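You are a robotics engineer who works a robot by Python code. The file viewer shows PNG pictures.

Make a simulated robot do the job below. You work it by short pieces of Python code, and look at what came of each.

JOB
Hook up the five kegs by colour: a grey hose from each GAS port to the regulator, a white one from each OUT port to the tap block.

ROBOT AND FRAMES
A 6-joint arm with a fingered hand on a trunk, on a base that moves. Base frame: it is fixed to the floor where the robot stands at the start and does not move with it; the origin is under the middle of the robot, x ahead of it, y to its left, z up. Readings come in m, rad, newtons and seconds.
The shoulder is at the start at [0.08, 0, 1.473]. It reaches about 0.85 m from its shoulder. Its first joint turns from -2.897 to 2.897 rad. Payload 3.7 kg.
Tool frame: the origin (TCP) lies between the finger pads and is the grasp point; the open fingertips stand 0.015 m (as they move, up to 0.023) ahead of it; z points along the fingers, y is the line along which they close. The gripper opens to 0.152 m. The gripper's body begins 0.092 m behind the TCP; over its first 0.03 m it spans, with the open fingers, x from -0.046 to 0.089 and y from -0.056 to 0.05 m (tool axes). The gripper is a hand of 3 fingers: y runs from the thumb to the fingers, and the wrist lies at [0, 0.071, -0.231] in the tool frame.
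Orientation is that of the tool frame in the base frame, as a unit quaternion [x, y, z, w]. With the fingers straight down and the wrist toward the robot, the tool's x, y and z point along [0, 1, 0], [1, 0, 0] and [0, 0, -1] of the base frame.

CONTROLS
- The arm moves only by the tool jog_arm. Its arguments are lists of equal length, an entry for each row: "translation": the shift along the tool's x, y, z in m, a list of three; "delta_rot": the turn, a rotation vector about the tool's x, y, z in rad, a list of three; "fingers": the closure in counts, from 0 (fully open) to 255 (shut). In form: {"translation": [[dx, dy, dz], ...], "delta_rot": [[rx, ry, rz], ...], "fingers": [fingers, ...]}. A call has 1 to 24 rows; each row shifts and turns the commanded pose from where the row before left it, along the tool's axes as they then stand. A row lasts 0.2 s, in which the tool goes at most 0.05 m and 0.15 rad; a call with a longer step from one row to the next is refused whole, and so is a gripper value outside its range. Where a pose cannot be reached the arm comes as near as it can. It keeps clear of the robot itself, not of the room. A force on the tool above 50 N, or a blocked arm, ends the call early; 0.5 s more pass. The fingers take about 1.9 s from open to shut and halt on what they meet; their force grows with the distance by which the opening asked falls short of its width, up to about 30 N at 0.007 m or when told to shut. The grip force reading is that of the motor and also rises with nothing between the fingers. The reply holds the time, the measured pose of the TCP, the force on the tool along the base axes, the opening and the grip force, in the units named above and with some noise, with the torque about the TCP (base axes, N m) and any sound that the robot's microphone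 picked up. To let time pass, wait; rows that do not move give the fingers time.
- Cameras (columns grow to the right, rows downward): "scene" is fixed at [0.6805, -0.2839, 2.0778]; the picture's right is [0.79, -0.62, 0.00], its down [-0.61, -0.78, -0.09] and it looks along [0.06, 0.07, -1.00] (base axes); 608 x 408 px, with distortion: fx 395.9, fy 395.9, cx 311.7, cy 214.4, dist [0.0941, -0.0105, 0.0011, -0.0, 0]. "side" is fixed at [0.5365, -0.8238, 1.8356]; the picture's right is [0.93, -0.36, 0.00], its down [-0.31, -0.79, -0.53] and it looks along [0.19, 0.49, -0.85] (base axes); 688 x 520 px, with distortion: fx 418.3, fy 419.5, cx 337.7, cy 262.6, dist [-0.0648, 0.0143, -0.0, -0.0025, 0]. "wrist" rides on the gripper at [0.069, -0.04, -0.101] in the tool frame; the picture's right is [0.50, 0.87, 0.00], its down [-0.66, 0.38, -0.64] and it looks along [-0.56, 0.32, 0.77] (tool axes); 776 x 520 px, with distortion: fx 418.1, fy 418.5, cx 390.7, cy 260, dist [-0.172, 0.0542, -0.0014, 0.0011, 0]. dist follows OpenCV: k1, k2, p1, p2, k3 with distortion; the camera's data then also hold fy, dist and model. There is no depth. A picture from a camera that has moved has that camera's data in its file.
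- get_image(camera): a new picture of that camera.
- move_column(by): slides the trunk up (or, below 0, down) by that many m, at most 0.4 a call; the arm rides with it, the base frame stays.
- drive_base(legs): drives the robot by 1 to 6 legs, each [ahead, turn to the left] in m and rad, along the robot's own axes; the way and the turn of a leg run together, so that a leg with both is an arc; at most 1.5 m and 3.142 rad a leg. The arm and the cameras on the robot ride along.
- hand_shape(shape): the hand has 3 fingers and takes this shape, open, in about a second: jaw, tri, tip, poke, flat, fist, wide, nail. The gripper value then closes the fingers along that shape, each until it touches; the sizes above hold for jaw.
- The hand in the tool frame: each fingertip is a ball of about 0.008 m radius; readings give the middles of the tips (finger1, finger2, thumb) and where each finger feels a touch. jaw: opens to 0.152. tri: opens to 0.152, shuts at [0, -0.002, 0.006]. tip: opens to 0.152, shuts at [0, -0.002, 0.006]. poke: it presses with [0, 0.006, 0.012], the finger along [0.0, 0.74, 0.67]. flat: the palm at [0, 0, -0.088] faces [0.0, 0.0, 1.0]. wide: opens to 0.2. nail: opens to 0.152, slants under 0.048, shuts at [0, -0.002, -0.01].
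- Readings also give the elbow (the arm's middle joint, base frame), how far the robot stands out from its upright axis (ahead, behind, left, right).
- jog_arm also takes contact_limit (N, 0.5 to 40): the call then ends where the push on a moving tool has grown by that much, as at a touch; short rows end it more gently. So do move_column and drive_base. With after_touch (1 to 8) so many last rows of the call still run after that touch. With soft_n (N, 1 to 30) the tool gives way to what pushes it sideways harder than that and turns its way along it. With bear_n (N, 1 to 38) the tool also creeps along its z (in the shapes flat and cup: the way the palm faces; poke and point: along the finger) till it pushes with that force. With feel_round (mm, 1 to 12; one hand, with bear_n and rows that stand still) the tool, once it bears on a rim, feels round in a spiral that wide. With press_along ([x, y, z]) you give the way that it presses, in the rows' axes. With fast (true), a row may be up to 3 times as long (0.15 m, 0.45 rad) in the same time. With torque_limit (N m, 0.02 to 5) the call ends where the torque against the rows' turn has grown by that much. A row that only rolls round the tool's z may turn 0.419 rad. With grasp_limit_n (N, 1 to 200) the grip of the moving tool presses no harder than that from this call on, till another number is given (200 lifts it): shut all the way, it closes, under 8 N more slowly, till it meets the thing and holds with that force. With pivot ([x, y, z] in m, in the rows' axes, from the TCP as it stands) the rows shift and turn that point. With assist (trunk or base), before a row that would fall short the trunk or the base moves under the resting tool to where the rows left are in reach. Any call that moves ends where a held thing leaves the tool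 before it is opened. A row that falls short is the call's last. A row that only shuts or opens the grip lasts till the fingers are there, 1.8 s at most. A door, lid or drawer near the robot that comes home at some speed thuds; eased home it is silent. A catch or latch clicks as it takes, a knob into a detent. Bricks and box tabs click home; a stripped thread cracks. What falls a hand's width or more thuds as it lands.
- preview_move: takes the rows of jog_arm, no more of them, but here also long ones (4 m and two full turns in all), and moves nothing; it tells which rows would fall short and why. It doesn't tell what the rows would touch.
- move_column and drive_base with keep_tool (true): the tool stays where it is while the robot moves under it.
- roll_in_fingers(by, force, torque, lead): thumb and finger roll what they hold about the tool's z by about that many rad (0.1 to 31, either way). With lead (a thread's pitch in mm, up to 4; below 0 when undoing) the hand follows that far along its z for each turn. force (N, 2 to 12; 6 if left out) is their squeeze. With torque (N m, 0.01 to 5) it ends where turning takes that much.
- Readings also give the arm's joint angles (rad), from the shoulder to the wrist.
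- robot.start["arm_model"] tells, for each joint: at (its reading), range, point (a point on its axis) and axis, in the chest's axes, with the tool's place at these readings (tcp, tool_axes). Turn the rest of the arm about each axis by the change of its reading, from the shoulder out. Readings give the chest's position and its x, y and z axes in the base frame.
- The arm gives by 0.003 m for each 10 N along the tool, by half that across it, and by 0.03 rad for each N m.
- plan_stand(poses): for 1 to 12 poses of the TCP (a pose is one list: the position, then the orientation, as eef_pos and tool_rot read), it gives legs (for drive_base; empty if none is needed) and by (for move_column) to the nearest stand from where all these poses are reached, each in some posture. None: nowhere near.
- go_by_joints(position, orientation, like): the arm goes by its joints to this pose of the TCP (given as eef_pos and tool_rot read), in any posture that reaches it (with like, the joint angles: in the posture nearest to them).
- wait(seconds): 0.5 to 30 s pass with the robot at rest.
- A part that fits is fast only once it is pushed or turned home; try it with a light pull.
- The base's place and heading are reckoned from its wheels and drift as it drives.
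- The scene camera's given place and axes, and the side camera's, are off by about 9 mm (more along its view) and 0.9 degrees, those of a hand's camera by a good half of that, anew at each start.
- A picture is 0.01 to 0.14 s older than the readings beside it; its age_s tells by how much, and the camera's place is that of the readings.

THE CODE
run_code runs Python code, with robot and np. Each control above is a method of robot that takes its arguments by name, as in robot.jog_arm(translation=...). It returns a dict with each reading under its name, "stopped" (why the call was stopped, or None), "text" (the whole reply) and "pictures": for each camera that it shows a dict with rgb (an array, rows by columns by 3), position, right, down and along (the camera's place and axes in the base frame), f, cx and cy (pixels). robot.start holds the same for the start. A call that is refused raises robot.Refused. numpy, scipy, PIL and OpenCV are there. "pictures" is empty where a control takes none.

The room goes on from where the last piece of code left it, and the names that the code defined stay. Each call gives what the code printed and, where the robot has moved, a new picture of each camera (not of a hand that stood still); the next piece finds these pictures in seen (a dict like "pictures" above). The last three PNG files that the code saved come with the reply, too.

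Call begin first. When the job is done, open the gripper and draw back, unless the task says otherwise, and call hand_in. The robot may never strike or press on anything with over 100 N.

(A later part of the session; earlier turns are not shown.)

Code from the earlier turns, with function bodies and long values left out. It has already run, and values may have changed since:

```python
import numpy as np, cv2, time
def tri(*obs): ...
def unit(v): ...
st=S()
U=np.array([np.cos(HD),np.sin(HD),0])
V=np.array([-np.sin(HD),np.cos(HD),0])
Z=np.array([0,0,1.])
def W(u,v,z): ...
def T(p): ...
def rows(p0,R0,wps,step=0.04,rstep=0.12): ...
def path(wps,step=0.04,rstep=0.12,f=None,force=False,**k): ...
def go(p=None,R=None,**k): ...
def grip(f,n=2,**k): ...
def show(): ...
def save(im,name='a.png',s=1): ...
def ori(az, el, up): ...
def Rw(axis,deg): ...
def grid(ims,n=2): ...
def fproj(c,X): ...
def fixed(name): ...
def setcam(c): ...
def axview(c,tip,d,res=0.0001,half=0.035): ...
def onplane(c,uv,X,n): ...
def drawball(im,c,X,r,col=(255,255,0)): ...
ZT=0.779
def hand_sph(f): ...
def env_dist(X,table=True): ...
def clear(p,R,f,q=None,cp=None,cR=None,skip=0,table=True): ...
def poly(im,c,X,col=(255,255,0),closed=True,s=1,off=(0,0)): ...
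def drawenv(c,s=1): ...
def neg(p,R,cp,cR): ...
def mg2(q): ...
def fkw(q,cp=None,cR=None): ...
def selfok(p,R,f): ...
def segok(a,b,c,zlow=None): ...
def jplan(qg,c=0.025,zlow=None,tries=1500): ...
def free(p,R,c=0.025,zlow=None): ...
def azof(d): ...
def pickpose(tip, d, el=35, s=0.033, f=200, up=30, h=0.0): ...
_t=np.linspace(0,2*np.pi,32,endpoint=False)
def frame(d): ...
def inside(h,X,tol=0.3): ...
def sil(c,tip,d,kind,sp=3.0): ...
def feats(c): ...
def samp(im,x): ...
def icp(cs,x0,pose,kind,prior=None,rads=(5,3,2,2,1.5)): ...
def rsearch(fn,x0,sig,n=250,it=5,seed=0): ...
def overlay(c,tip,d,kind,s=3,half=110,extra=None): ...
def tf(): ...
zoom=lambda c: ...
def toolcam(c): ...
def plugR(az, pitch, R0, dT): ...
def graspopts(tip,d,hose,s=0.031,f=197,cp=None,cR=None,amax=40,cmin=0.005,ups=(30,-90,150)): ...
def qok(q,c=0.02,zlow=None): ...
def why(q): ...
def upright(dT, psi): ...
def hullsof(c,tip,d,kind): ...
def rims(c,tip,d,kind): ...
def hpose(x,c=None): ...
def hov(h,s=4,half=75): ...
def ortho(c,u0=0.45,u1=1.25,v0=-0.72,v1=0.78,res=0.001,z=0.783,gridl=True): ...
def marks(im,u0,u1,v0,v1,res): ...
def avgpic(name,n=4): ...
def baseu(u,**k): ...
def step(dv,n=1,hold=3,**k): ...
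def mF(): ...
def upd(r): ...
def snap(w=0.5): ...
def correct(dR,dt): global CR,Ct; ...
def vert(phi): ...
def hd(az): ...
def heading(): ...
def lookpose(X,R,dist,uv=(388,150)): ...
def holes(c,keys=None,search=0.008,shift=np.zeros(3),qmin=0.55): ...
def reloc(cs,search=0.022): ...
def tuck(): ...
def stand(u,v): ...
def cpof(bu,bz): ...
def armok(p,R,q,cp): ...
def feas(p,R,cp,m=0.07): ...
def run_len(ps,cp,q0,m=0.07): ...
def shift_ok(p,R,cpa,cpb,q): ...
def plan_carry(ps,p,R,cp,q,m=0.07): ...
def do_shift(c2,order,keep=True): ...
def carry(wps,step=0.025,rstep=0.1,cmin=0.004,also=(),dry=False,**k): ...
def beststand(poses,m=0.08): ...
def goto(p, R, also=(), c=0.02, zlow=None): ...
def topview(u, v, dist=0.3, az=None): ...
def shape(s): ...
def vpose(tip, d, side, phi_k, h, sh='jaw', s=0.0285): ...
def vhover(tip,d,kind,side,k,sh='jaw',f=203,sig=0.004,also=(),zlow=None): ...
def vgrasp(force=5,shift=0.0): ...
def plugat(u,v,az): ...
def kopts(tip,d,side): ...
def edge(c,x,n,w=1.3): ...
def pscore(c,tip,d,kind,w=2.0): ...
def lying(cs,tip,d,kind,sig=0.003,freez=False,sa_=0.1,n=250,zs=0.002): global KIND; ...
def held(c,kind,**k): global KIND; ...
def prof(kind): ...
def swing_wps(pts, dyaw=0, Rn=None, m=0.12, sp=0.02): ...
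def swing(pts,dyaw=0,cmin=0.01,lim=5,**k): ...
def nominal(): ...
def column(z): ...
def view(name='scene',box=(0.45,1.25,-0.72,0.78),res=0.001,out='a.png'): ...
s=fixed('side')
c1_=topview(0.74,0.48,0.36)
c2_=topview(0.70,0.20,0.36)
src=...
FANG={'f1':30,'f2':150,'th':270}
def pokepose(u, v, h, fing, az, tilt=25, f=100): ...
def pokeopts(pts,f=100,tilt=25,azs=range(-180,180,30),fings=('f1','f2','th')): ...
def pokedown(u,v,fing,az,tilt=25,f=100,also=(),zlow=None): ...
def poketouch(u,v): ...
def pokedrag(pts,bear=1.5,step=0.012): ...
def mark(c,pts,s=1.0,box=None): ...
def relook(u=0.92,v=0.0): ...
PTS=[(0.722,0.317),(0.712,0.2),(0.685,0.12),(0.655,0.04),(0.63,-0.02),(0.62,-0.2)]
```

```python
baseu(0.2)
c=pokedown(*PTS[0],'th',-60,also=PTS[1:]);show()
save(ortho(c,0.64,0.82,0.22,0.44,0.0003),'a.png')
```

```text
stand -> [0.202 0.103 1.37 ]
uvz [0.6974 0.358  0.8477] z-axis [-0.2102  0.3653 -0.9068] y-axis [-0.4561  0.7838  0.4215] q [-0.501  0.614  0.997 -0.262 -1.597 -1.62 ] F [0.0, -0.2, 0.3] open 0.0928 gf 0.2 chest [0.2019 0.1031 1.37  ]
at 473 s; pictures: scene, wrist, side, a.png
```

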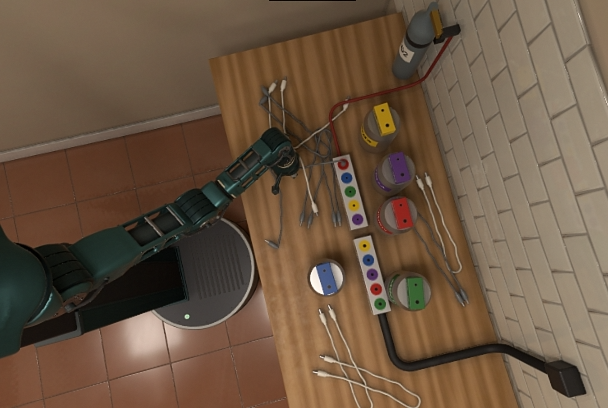

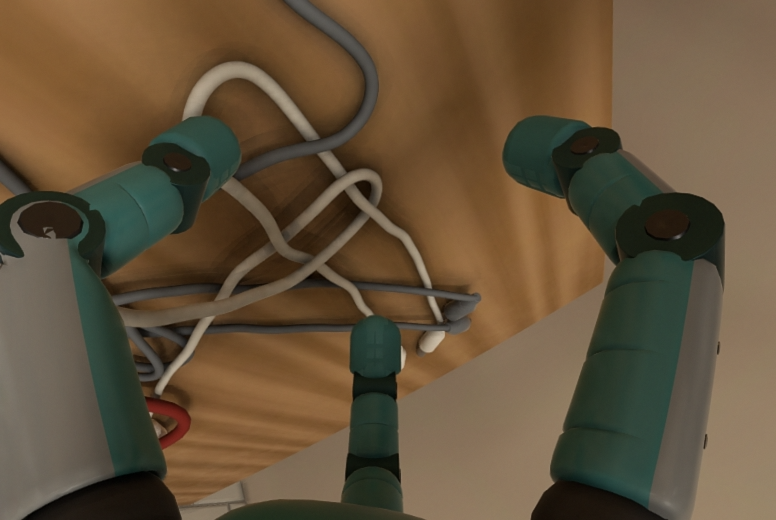

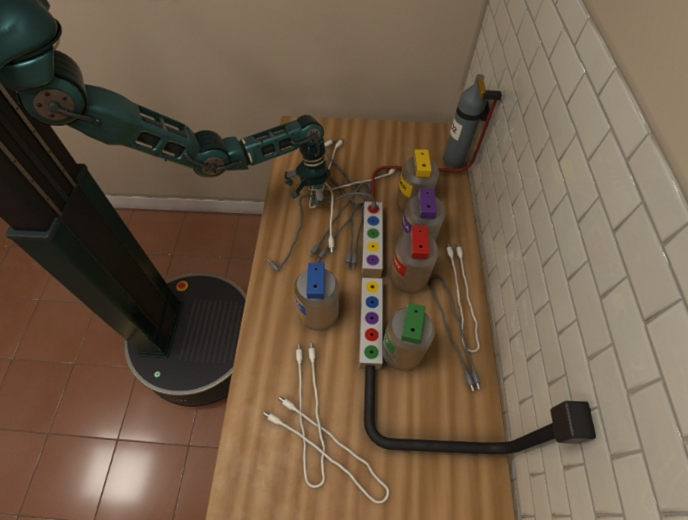

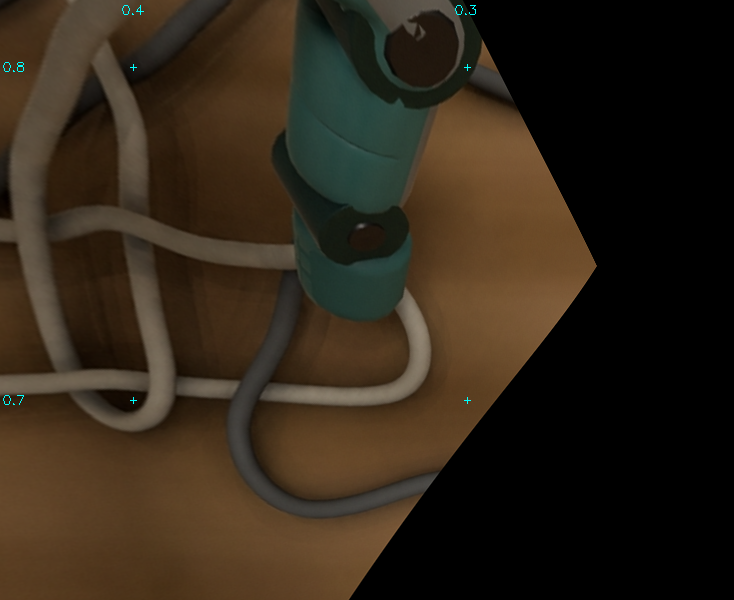

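```python
hh=poketouch(0.720,0.335)
if hh<0.003:
    pokedrag([(0.716,0.27),(0.712,0.2),(0.69,0.12)]);c=snap();tf()
    s=fixed('scene');save(ortho(s,0.5,1.05,-0.1,0.76,0.0008))
```

```text
STOPPED: stopped in row 16: the force on the tool changed by as much as was asked; t
touch height 0.8 [None, None, [-0.0046, -0.059, 0.015]]
 at [0.693 0.311 0.817] F [-0.3  1.1  3.2]
 at [0.687 0.24  0.818] F [0.9 1.2 2.4]
 at [0.666 0.162 0.818] F [-0.5  0.9  0.2]
  f 100 r [54.5 54.6 55. ] z [5.2 5.8 5.8] open 0.0936 gf 0.0 touch [None, None, [0.0017, -0.0599, 0.0152]] F [-0.   0.9  1.7]
at 484 s; pictures: scene, wrist, side, a.png
```

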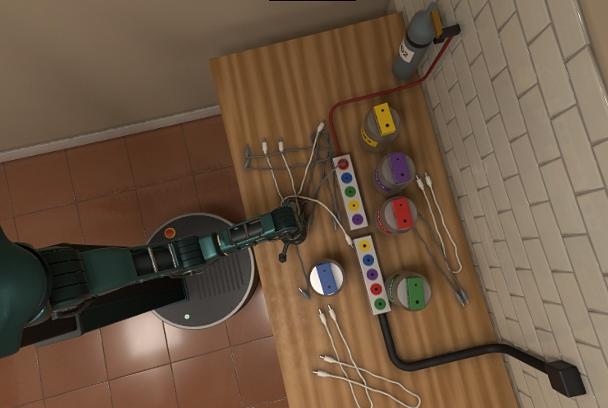

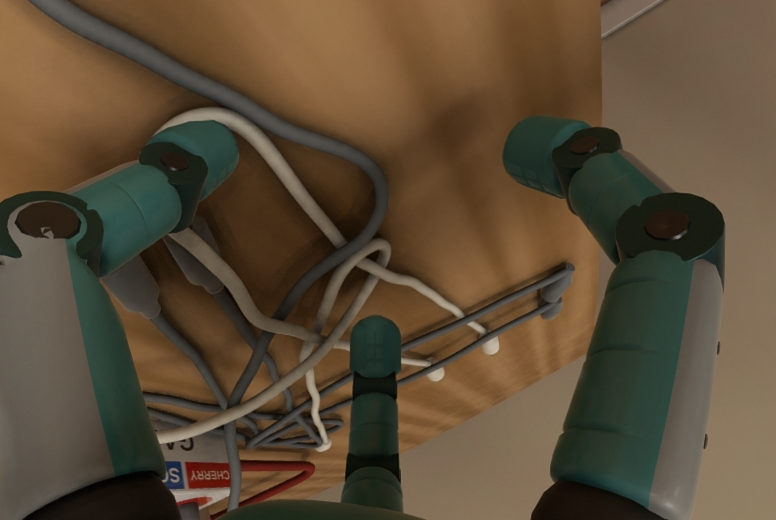

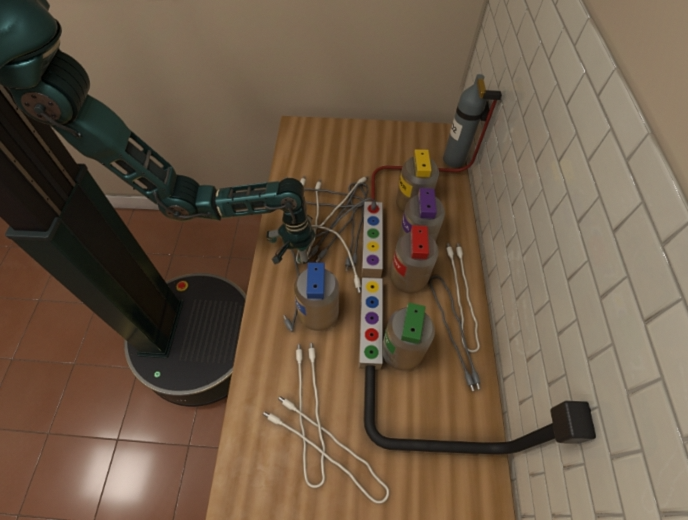

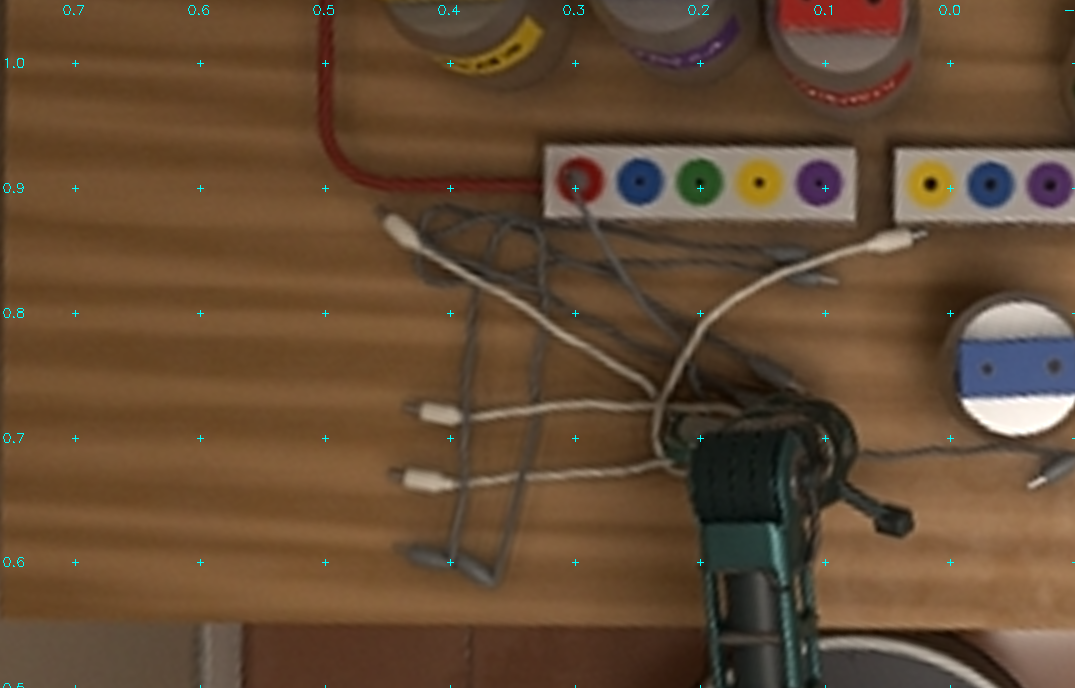

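```python
go(st.p+0.07*Z,step=0.02);column(1.473);grip(0)
c1_=topview(0.72,0.33,0.36);c2_=topview(0.72,0.12,0.36)
save(ortho(c1_,0.53,0.95,0.05,0.55,0.0005),'a.png');save(ortho(c2_,0.53,0.95,-0.15,0.35,0.0005),'b.png')
```

```text
at 495 s; pictures: scene, wrist, side, a.png, b.png
```

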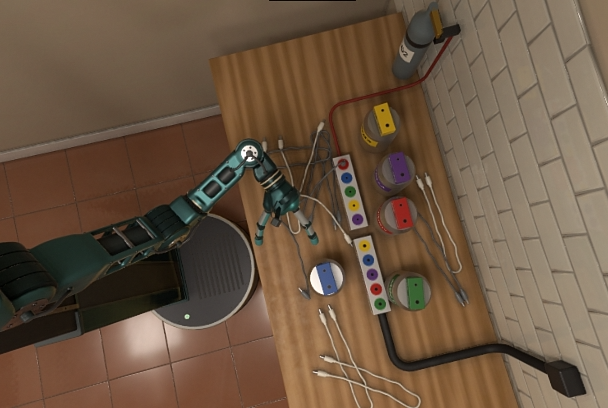

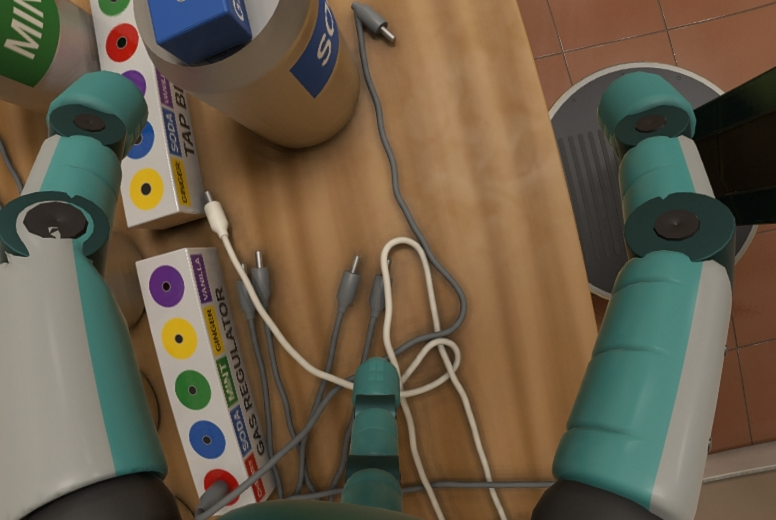

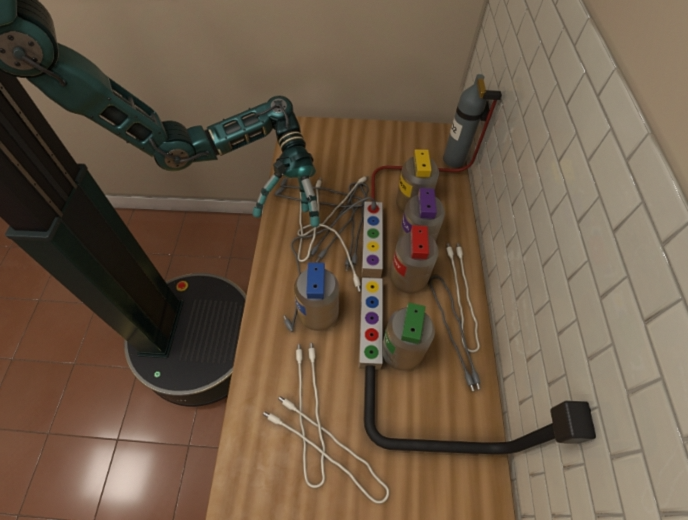

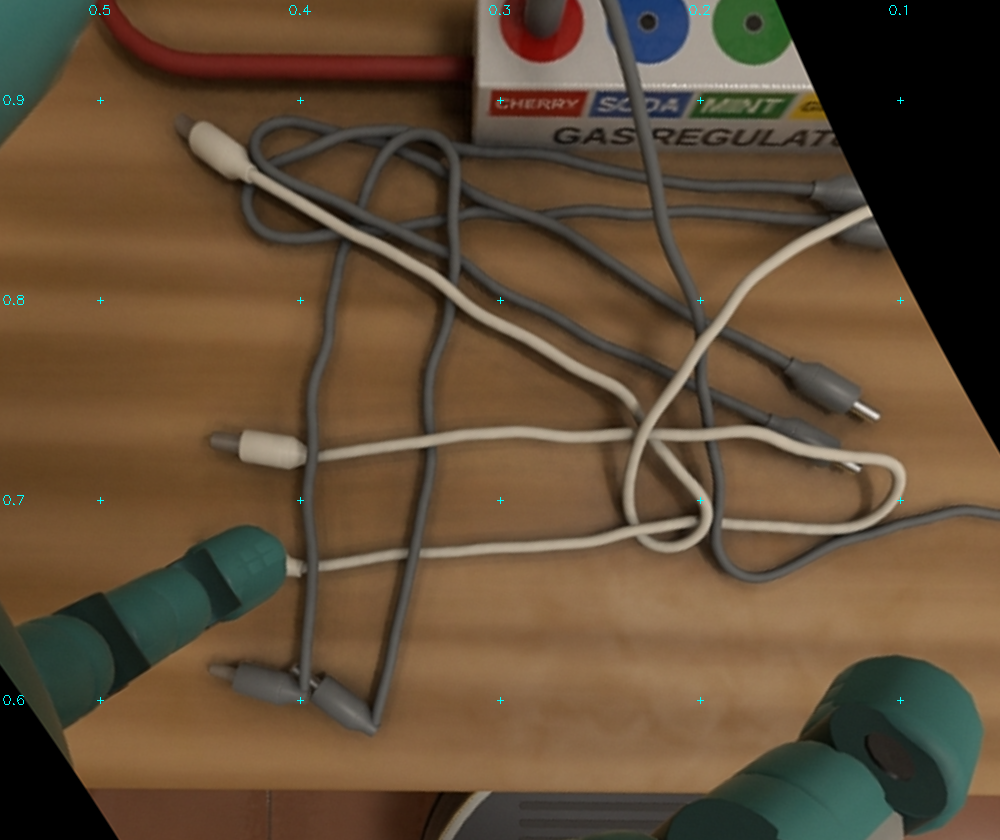

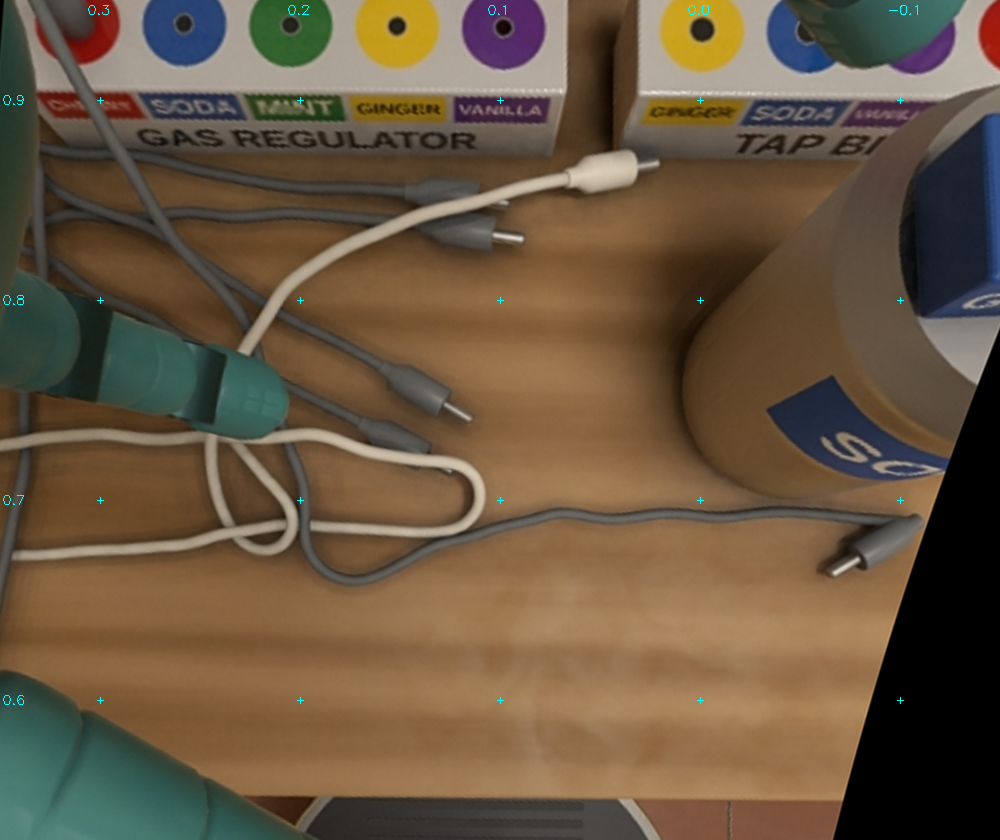

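```python
PTS=[(0.632,0.372),(0.625,0.285)]
pokeopts(PTS)
```

```text
(np.float64(0.3), 'f1', -150, np.float64(0.147), 'block', array([0.2 , 0.1 , 1.47]))
(np.float64(0.3), 'f2', -150, np.float64(0.147), 'block', array([0.2 , 0.1 , 1.47]))
(np.float64(0.29), 'f1', -60, np.float64(0.15), 'block', array([0.24, 0.1 , 1.47]))
(np.float64(0.29), 'f2', -120, np.float64(0.159), 'block', array([0.24, 0.1 , 1.47]))
(np.float64(0.29), 'f2', 150, np.float64(0.148), 'block', array([0.24, 0.1 , 1.47]))
(np.float64(0.29), 'th', -180, np.float64(0.157), 'block', array([0.24, 0.1 , 1.47]))
(np.float64(0.29), 'th', -90, np.float64(0.189), 'block', array([0.24, 0.1 , 1.47]))
(np.float64(0.29), 'th', -60, np.float64(0.215), 'block', array([0.24, 0.1 , 1.47]))
at 495 s; pictures: none, as the robot has not moved
```

```python
c=pokedown(*PTS[0],'f2',-150,also=PTS[1:])
hh=poketouch(*PTS[0])
if hh<0.003: pokedrag(PTS[1:])
go(st.p+0.08*Z,step=0.02);c=snap()
save(ortho(c,0.53,0.78,0.22,0.50,0.0004),'a.png')
```

```text
STOPPED: stopped in row 18: the force on the tool changed by as much as was asked; t
touch height -0.6 [None, [-0.0476, 0.0289, 0.0157], None]
 at [0.666 0.308 0.818] F [-0.1  0.3  2.6]
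at 516 s; pictures: scene, wrist, side, a.png
```

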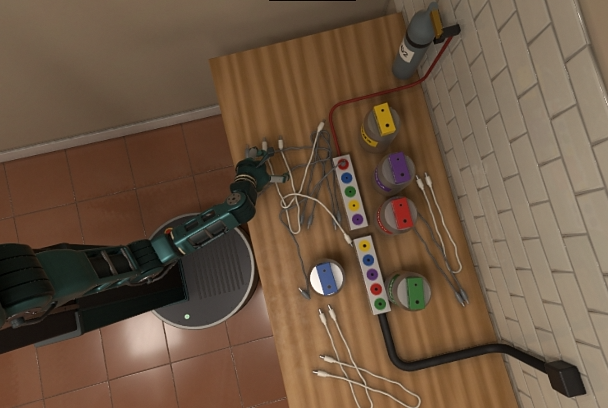

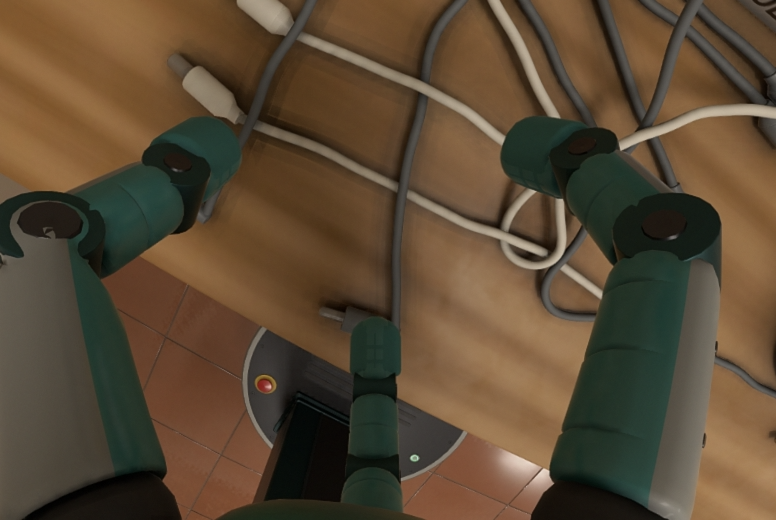

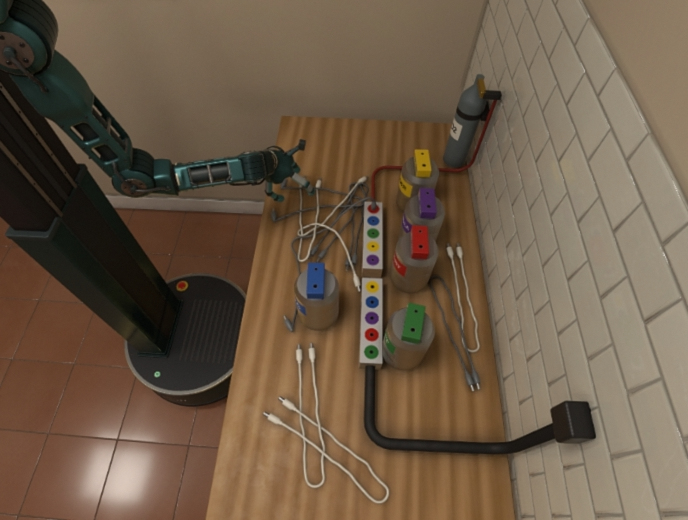

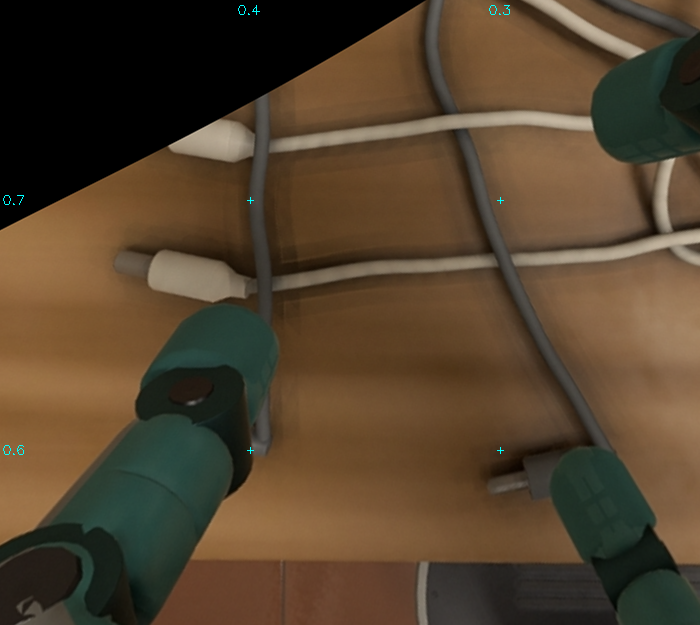

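```python
src=r'''
def ue(v): return 0.548+0.011*v
def hangposes(v,az=180,L=0.058,pitch=28):
    R0=st.Rn;Ra=plugR(az,0,R0,st.dT);Rb=plugR(az,pitch,R0,st.dT);E=W(ue(v),v,ZT+0.004)
    return (E+L*(Ra@st.dT)-Ra@st.mT+0.035*Z,Ra),(E+L*(Rb@st.dT)-Rb@st.mT+0.006*Z,Rb)
def yaws(p0,p1,R0,dyaw):
    n=int(abs(dyaw)/45)+1;return [(p0+(p1-p0)*(i+1)/n,Rw(Z,dyaw*(i+1)/n)@R0) for i in range(n)]
def hang(v,az=180,L=0.058,pitch=28,via=(),turn=None):
    a,b=hangposes(v,az,L,pitch);dy=(az-azof(st.R@st.dT)+180)%360-180
    if turn is not None and dy*turn<0: dy+=360*turn
    pts=[st.p+0.015*Z]+[W(*x) for x in via]+[a[0]];Ls=np.r_[0,np.cumsum([np.linalg.norm(y-x) for x,y in zip(pts,pts[1:])])];wp=[(pts[0],st.R)];R=st.R
    for i in range(1,len(pts)):
        wp+=yaws(pts[i-1],pts[i],R,dy*(Ls[i]-Ls[i-1])/Ls[-1]);R=wp[-1][1]
    wp[-1]=a
    if not carry(wp,step=0.015,rstep=0.1,also=[b]): return False
    r=go(*b,step=0.006,rstep=0.06,contact_limit=3);tf();st.hang=dict(v=v,az=az);return True
def letgo():
    ims=[];grip(180,3);ims.append(snap(0.5));go(st.p+0.05*Z-0.01*U,step=0.015);ims.append(snap(1.5));return ims
'''
exec(src);open('lib8.py','a').write(src)
tip,d=plugat(0.589,0.304,100)
im=vhover(tip,d,'g',-1,1);save(im)
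if st.fit>0.35 and vgrasp(6):
    nominal();hang(0.27);c=snap();save(grid([im,cv2.resize(c['rgb'][40:520,150:630],(480,480))]))
```

```text
Traceback (most recent call last):
  File "code75", line 23, in <module>
    im=vhover(tip,d,'g',-1,1);save(im)
Exception: no stand
at 518 s; pictures: scene, wrist, side
```

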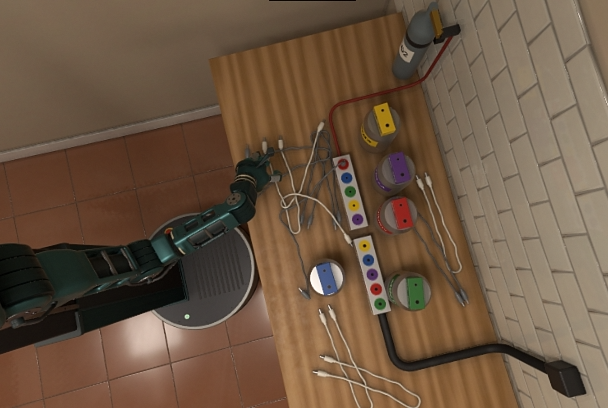

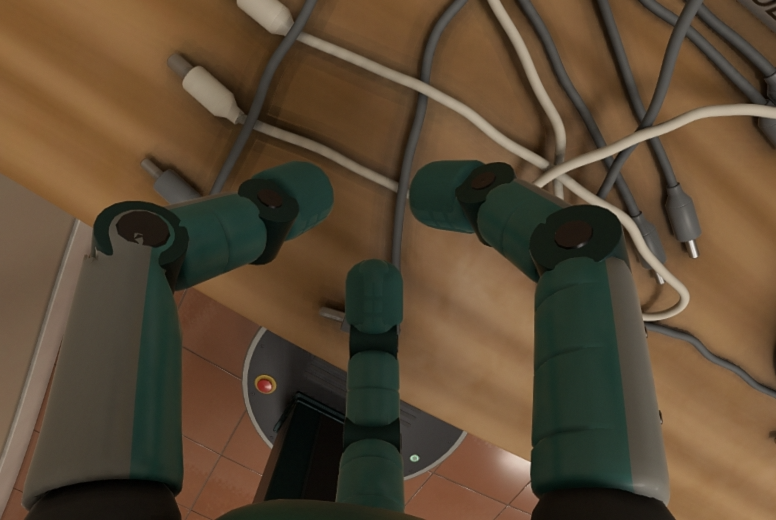

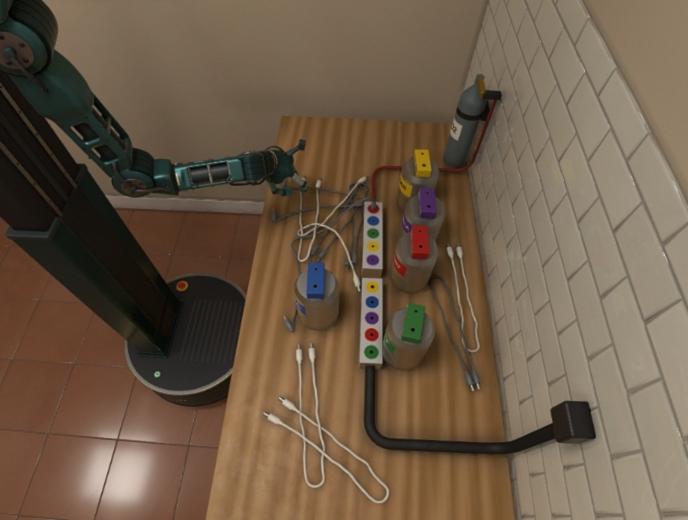

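```python
src=r'''
def kopts(tip,d,side,v=None,az=180,sh='jaw'):
    out=[]
    for k in (0,1,2):
        p,R=vpose(tip,d,side,k,0,sh);b=beststand([(p,R),(p+0.06*Z,R)]);msg=''
        if b is None: continue
        q=neg(p,R,b[1],st.cR)
        if v is not None:
            sv=(getattr(st,'Rn',None),getattr(st,'dT',None),getattr(st,'mT',None));st.Rn=R;st.dT=R.T@d;st.mT=np.zeros(3);A,B=hangposes(v,az);st.Rn,st.dT,st.mT=sv
            b2=beststand([A,B]);msg='hang none' if b2 is None else 'hang %s q7 %.2f'%(T(b2[1]).round(2),neg(*A,b2[1],st.cR)[5])
        print('side',side,'k',k,'phi',round((azof(d)+90*side+120*k+180)%360-180),T(b[1]).round(2),'q7 %.2f'%q[5],'clr %.3f %s'%clear(p,R,203,table=False)[:2],msg)
'''
exec(src);s8=open('lib8.py').read().replace("goto(p+0.04*Z,R,also=[(p0,R)]","goto(p+0.025*Z,R,also=[(p0,R)]")+src;open('lib8.py','w').write(s8);exec(s8)
kopts(tip,d,-1,0.27);kopts(tip,d,1,0.27)
```

```text
side -1 k 0 phi 10 [0.2  0.1  1.47] q7 1.02 clr 0.201 headB hang [0.12 0.1  1.47] q7 -0.00
side -1 k 2 phi -110 [0.2  0.1  1.47] q7 -2.47 clr 0.193 kegB hang [0.12 0.1  1.47] q7 1.68
side 1 k 0 phi -170 [0.2  0.1  1.47] q7 -1.32 clr 0.228 kegB hang none
side 1 k 1 phi -50 [0.2  0.1  1.47] q7 1.93 clr 0.178 block hang [0.08 0.1  1.47] q7 0.75
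at 518 s; pictures: none, as the robot has not moved
```

```python
im=vhover(tip,d,'g',-1,0);save(im)
if st.fit>0.35 and vgrasp(6):
    nominal();hang(0.27);c=snap();save(grid([im,cv2.resize(c['rgb'][40:520,150:630],(480,480))]))
```

```text
fit score 0.51 rms 0.31 n 114 tip [0.5871 0.3049 0.787 ] az 101.9 el 0.0 moved [-1.9  0.9 -0. ]
STOPPED: stopped in row 13: the force on the tool changed by as much as was asked; t
touch height 1.3 [[0.0205, 0.0072, 0.0148], None, None]
  f 255 r [18.9 14.5 15.6] z [5.7 5.1 5.9] open 0.0182 gf 6.2 touch [[0.0117, 0.0073, 0.0097], [-0.0087, 0.0091, 0.005], [0.0027, -0.0108, 0.0059]] F [0.5 0.4 3.5]
  f 255 r [17.7 15.7 15.6] z [6.2 5.4 5.9] open 0.0178 gf 3.9 touch [[0.0104, 0.0062, 0.006], [-0.0093, 0.01, 0.006], [0.0027, -0.0113, 0.006]] F [-0.1  0.2 -0.2]
  stand -> [0.16  0.105 1.472]
  stand -> [0.12  0.105 1.473]
  f 255 r [18.1 16.5 15.6] z [6.3 4.2 5.9] open 0.0186 gf 4.7 touch [[0.0098, 0.0066, 0.006], [-0.0086, 0.0092, 0.0055], [0.0027, -0.0102, 0.0065]] F [ 0.8  0.2 -0.3]
at 542 s; pictures: scene, wrist, side, a.png
```

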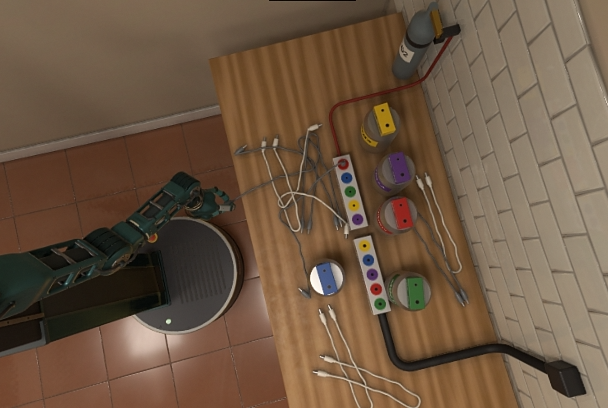

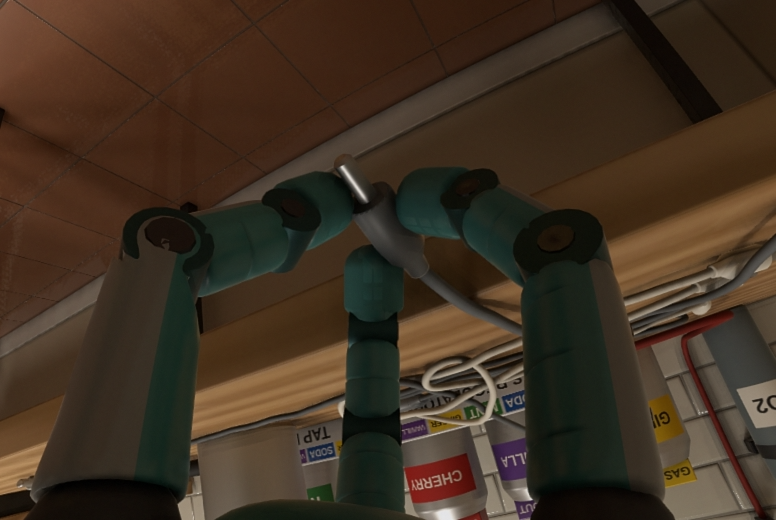

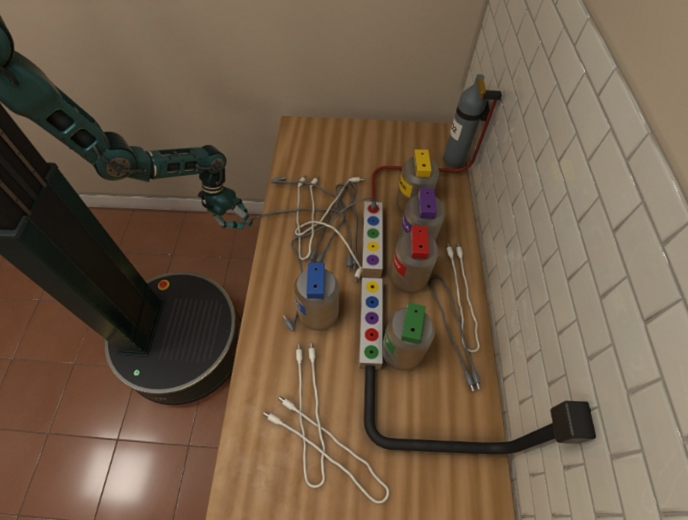

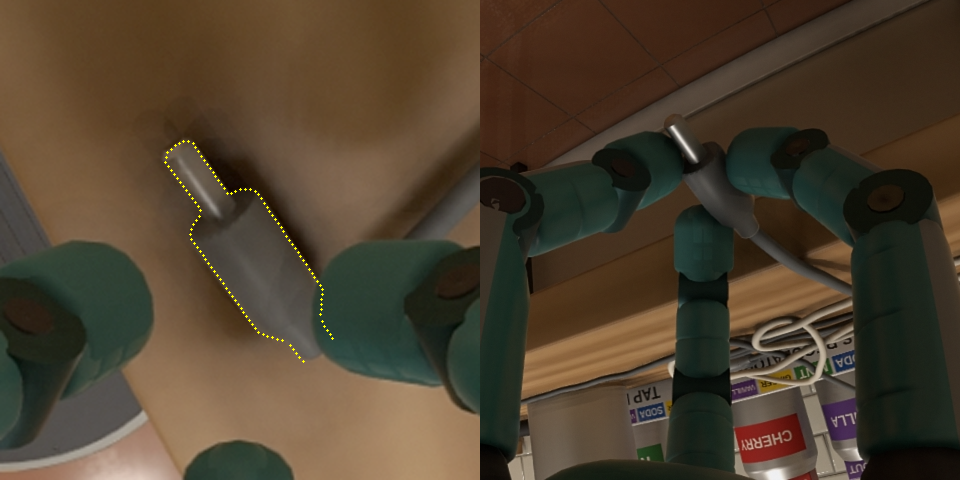

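```python
ims=letgo();s=fixed('side');m=fproj(s,W(0.53,0.3,0.76)).astype(int)
save(grid([c['rgb'] for c in ims]));save(s['rgb'][m[1]-60:m[1]+50,m[0]-50:m[0]+80],'b.png',5)
```

```text
at 548 s; pictures: scene, wrist, side, a.png, b.png
```

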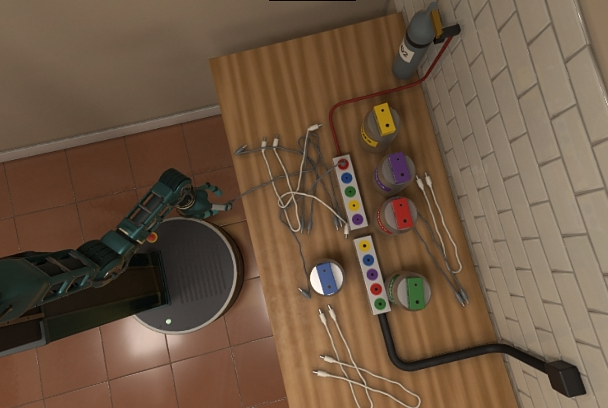

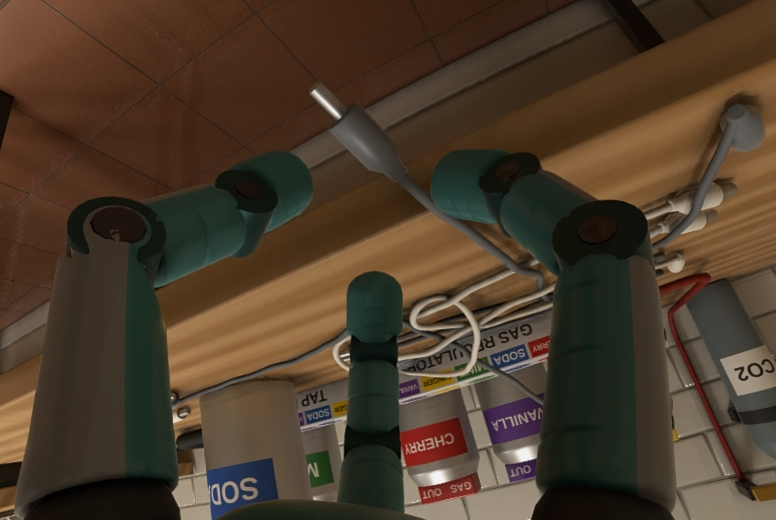

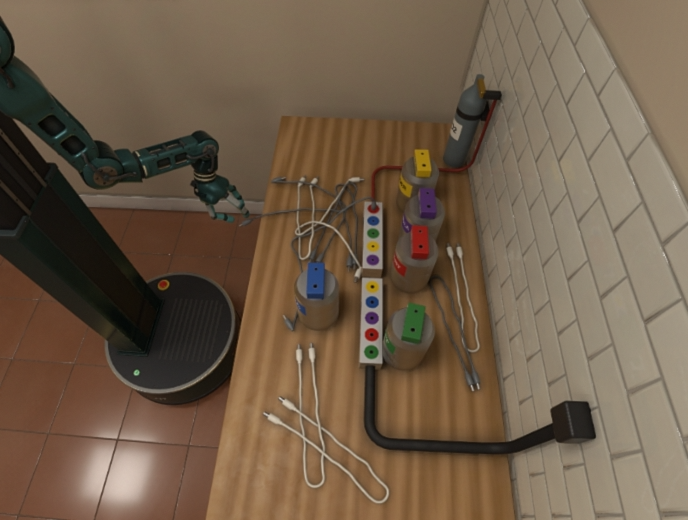

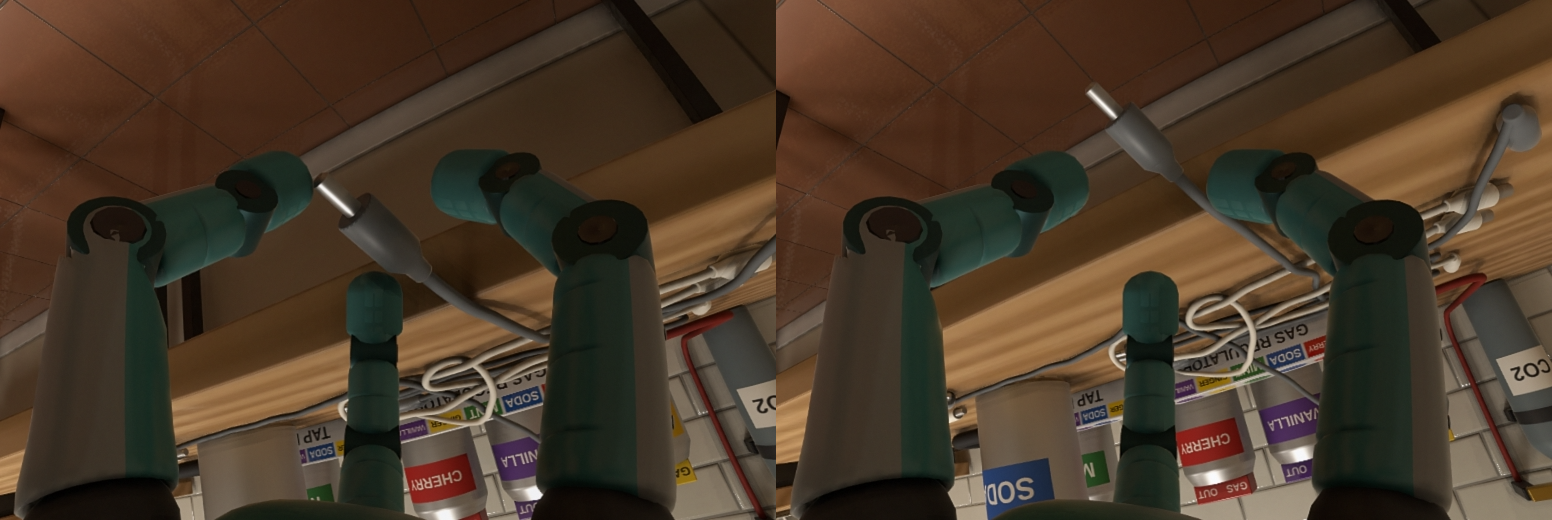

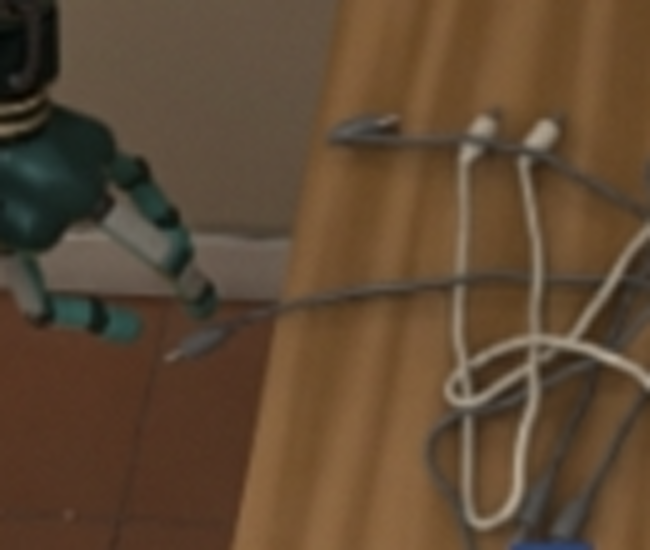

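```python
src=r'''
def hosecurve(tip,d):
    b=tip-0.052*d;bt=T(b);h=unit([d[0],d[1],0]);k=max(0.0,(ue(bt[1])-bt[0])/max(0.3,-(h@U)));E=b-h*k;E[2]=ZT+0.004
    n=np.linalg.norm(E-b)/2.2;t=np.linspace(0.15,1,7)[:,None];P1=b-d*n;P2=E+h*n*0.7
    return np.vstack([(1-t)**3*b+3*t*(1-t)**2*P1+3*t*t*(1-t)*P2+t**3*E,[E-h*x for x in (0.02,0.04,0.06)]])
def graspopts(tip,d,s=0.032,f=203,amax=42,cmin=0.003,hose=None):
    hose=hosecurve(tip,d) if hose is None else hose
    out=[];H=hand_sph(f);G=tip-s*d;h=unit(hose[-1]-hose[-3]);e1=unit(-h-(-h@d)*d+0.3*(Z-(Z@d)*d));e2=np.cross(d,e1)
    for a1 in range(-5,43,4):
      for a2 in range(-24,25,6):
        z=unit(d-np.tan(np.radians(a1))*e1+np.tan(np.radians(a2))*e2);a=np.degrees(np.arccos(min(1,z@d)))
        if a>amax: continue
        g=unit(-e1-(-e1@z)*z)
        for gap in (90,210):
          for ro in range(-30,31,15):
            t=np.radians(gap+ro);x=np.cos(t)*g-np.sin(t)*np.cross(z,g);R=np.array([x,np.cross(z,x),z]).T;p=G-0.0055*z;X=p+H[:,:3]@R.T
            if (np.linalg.norm(X[:,None]-hose[None],axis=2)-H[:,3:4]).min()<0.006: continue
            c=clear(p,R,f)[0]
            if c>cmin: out.append(dict(a=a,gap=gap,ro=ro,a1=a1,a2=a2,c=c,p=p,R=R))
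    out.sort(key=lambda o:o['a']+0.08*abs(o['ro'])-200*min(o['c'],0.012));return out
def prepose(o):
    t=np.radians(o['gap']);g=o['R']@np.array([np.cos(t),np.sin(t),0]);return o['p']-0.04*g-0.012*o['R'][:,2],o['R'],g
def pickopt(opts,gap,n=25):
    for o in [o for o in opts if o['gap']==gap][:n]:
        b=beststand([prepose(o)[:2],(o['p'],o['R'])],0.06)
        if b is not None:
            print('gap',gap,'a %.0f ro %d a1 %d a2 %d clr %.1f'%(o['a'],o['ro'],o['a1'],o['a2'],1000*o['c']),'stand',T(b[1]).round(2),'q',neg(o['p'],o['R'],b[1],st.cR).round(2));return o
    print('gap',gap,'none')
def seed2(obs):
    t,e1=tri(*[(c,a) for c,a,b in obs]);b,e2=tri(*[(c,b) for c,a,b in obs]);print('seed',T(t),'len %.3f'%np.linalg.norm(t-b),'err %.4f %.4f'%(e1,e2));return t,unit(t-b)
'''
exec(src);open('lib8.py','a').write(src)
tH,dH=seed2([(ims[0],(322,182),(428,276)),(ims[1],(315,88),(403,177)),(s,(m[0]-50+165/5-.4,m[1]-60+358/5-.4),(m[0]-50+230/5-.4,m[1]-60+330/5-.4))])
tH,dH=lying(ims,tH,dH,'g',sig=0.001,freez=True,sa_=0.05)
o=graspopts(tH,dH);o90=pickopt(o,90);o210=pickopt(o,210)
```

```text
seed [0.4769 0.2622 0.7517] len 0.051 err 0.0025 0.0042
fit score 0.63 rms 0.28 n 274 tip [0.4775 0.2634 0.7527] az -171.2 el -20.6 moved [0.6 1.2 1. ]
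gap 90 none
gap 210 none
at 548 s; pictures: none, as the robot has not moved
```

```python
print(len(o),[(round(x['a']),x['gap'],round(x['c']*1000,1)) for x in o[:6]])
o=graspopts(tH,dH,amax=44,cmin=-0.01);print([(round(x['a']),x['gap'],round(x['c']*1000,1)) for x in o[:12]])
for el in (45,55,65,75):
    R=ori(azof(dH),el,30);p=tH-0.032*dH-0.0055*R[:,2];b=beststand([(p,R)]);print(el,clear(p,R,203),None if b is None else T(b[1]))
```

```text
0 []
[(31, 90, np.float64(-9.3)), (31, 210, np.float64(-9.3)), (34, 90, np.float64(-6.7)), (34, 210, np.float64(-6.7)), (35, 90, np.float64(-8.4)), (35, 210, np.float64(-8.4)), (36, 90, np.float64(-7.8)), (36, 210, np.float64(-7.8)), (35, 90, np.float64(-9.2)), (35, 210, np.float64(-9.2)), (37, 90, np.float64(-8.0)), (37, 210, np.float64(-8.0))]
45 (np.float64(-0.013662435928556194), 'table', 16) [0.4    0.1005 1.473 ]
55 (np.float64(-0.011786101711435338), 'table', 16) [0.32   0.1018 1.473 ]
65 (np.float64(-0.005884558663827348), 'table', 16) [0.24   0.1031 1.473 ]
75 (np.float64(0.0008801867642745358), 'table', 16) [0.16   0.1044 1.473 ]
at 548 s; pictures: none, as the robot has not moved
```

```python
R=plugR(azof(dH),np.degrees(np.arcsin(-dH[2])),st.R,st.dT);p=tH-0.0285*dH-R@st.mT+0.001*R[:,2]
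print(clear(p,R,195));grip(195)
path([(p-0.03*R[:,2],R),(p,R)],step=0.006,contact_limit=3);grip(255,4,grasp_limit_n=6);tf()
st.Rn=plugR(180,0,R,st.dT);a,b=hangposes(0.268,180,0.092,38);print(T(b[0]))
carry([b],step=0.008,rstep=0.05,cmin=0.002);tf()
ims=letgo();save(grid([c['rgb'] for c in ims]));s=fixed('side')
```

```text
(np.float64(0.009909787243991521), 'table', 8)
  f 255 r [17.8 13.7 15.9] z [6.9 4.9 5.8] open 0.0164 gf 4.3 touch [[0.0095, 0.0069, 0.0071], [-0.0057, 0.0088, 0.0047], [0.0004, -0.0101, 0.0061]] F [ 0.1 -0.1  0.2]
[0.4748 0.2635 0.7371]
  f 255 r [16.9 15.  15.9] z [5.6 4.9 5.8] open 0.0163 gf 3.7 touch [[0.0103, 0.0069, 0.0068], [-0.0064, 0.0083, 0.0052], [-0.0004, -0.0105, 0.0064]] F [ 0.7 -0.6  1.2]
at 560 s; pictures: scene, wrist, side, a.png
```

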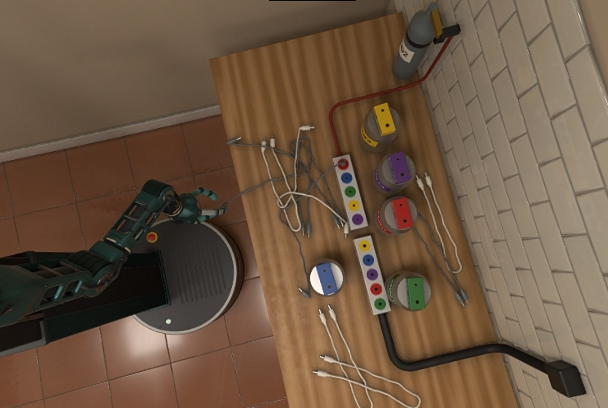

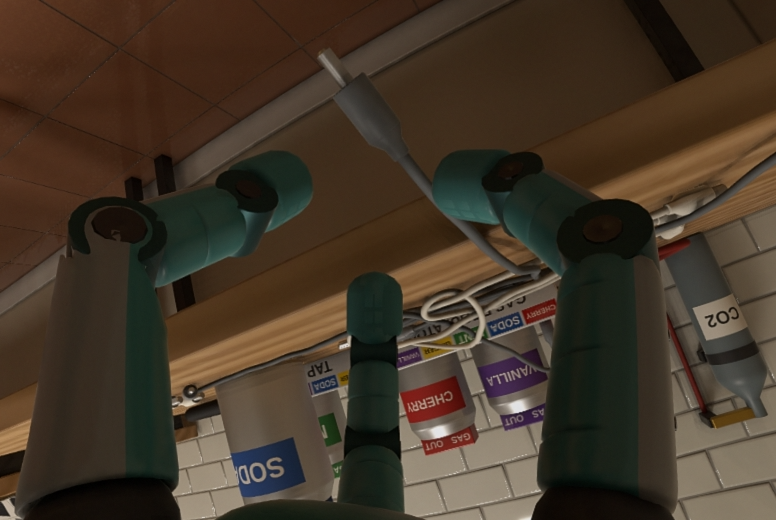

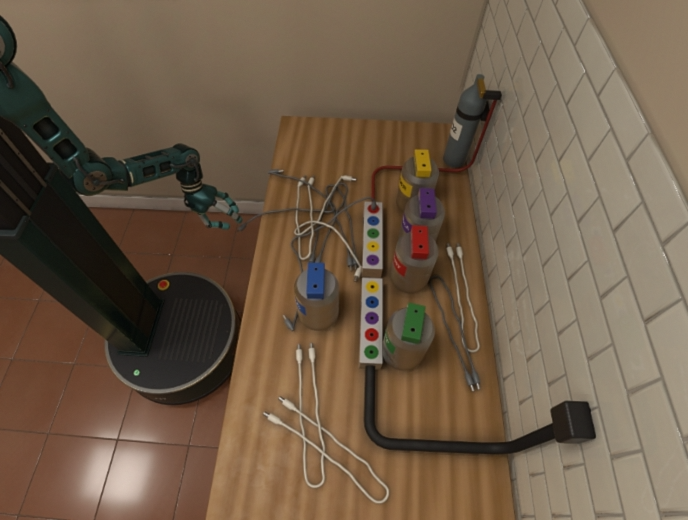

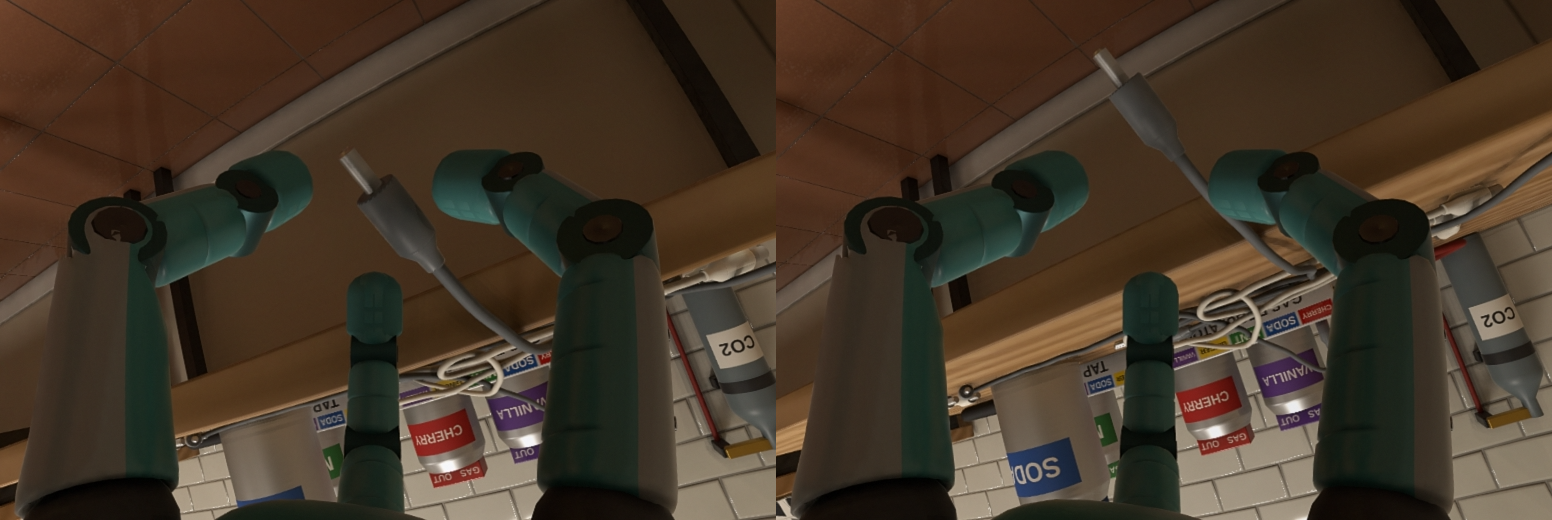

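```python
def seedrel(c):
    d=c['R']@st.dT;return c['p']+c['R']@st.mT+0.0285*d,d
tH,dH=lying(ims,*seedrel(ims[0]),'g',sig=0.004,freez=True,sa_=0.12,zs=0.005,n=500)
save(grid([overlay(c,tH,dH,'g',s=2) for c in ims]))
o=graspopts(tH,dH);o90=pickopt(o,90);o210=pickopt(o,210)
```

```text
fit score 0.63 rms 0.49 n 285 tip [0.4646 0.267  0.7099] az -171.5 el -42.8 moved [10.5 -0.8 -5.6]
gap 90 a 29 ro -15 a1 27 a2 -12 clr 6.5 stand [0.44 0.1  1.47] q [-1.14  0.2   0.54  0.77 -1.54  0.84]
gap 210 a 29 ro -15 a1 27 a2 -12 clr 6.5 stand [0.4  0.1  1.47] q [-1.44  0.28  0.51 -0.21 -1.6  -0.75]
at 560 s; pictures: a.png
```

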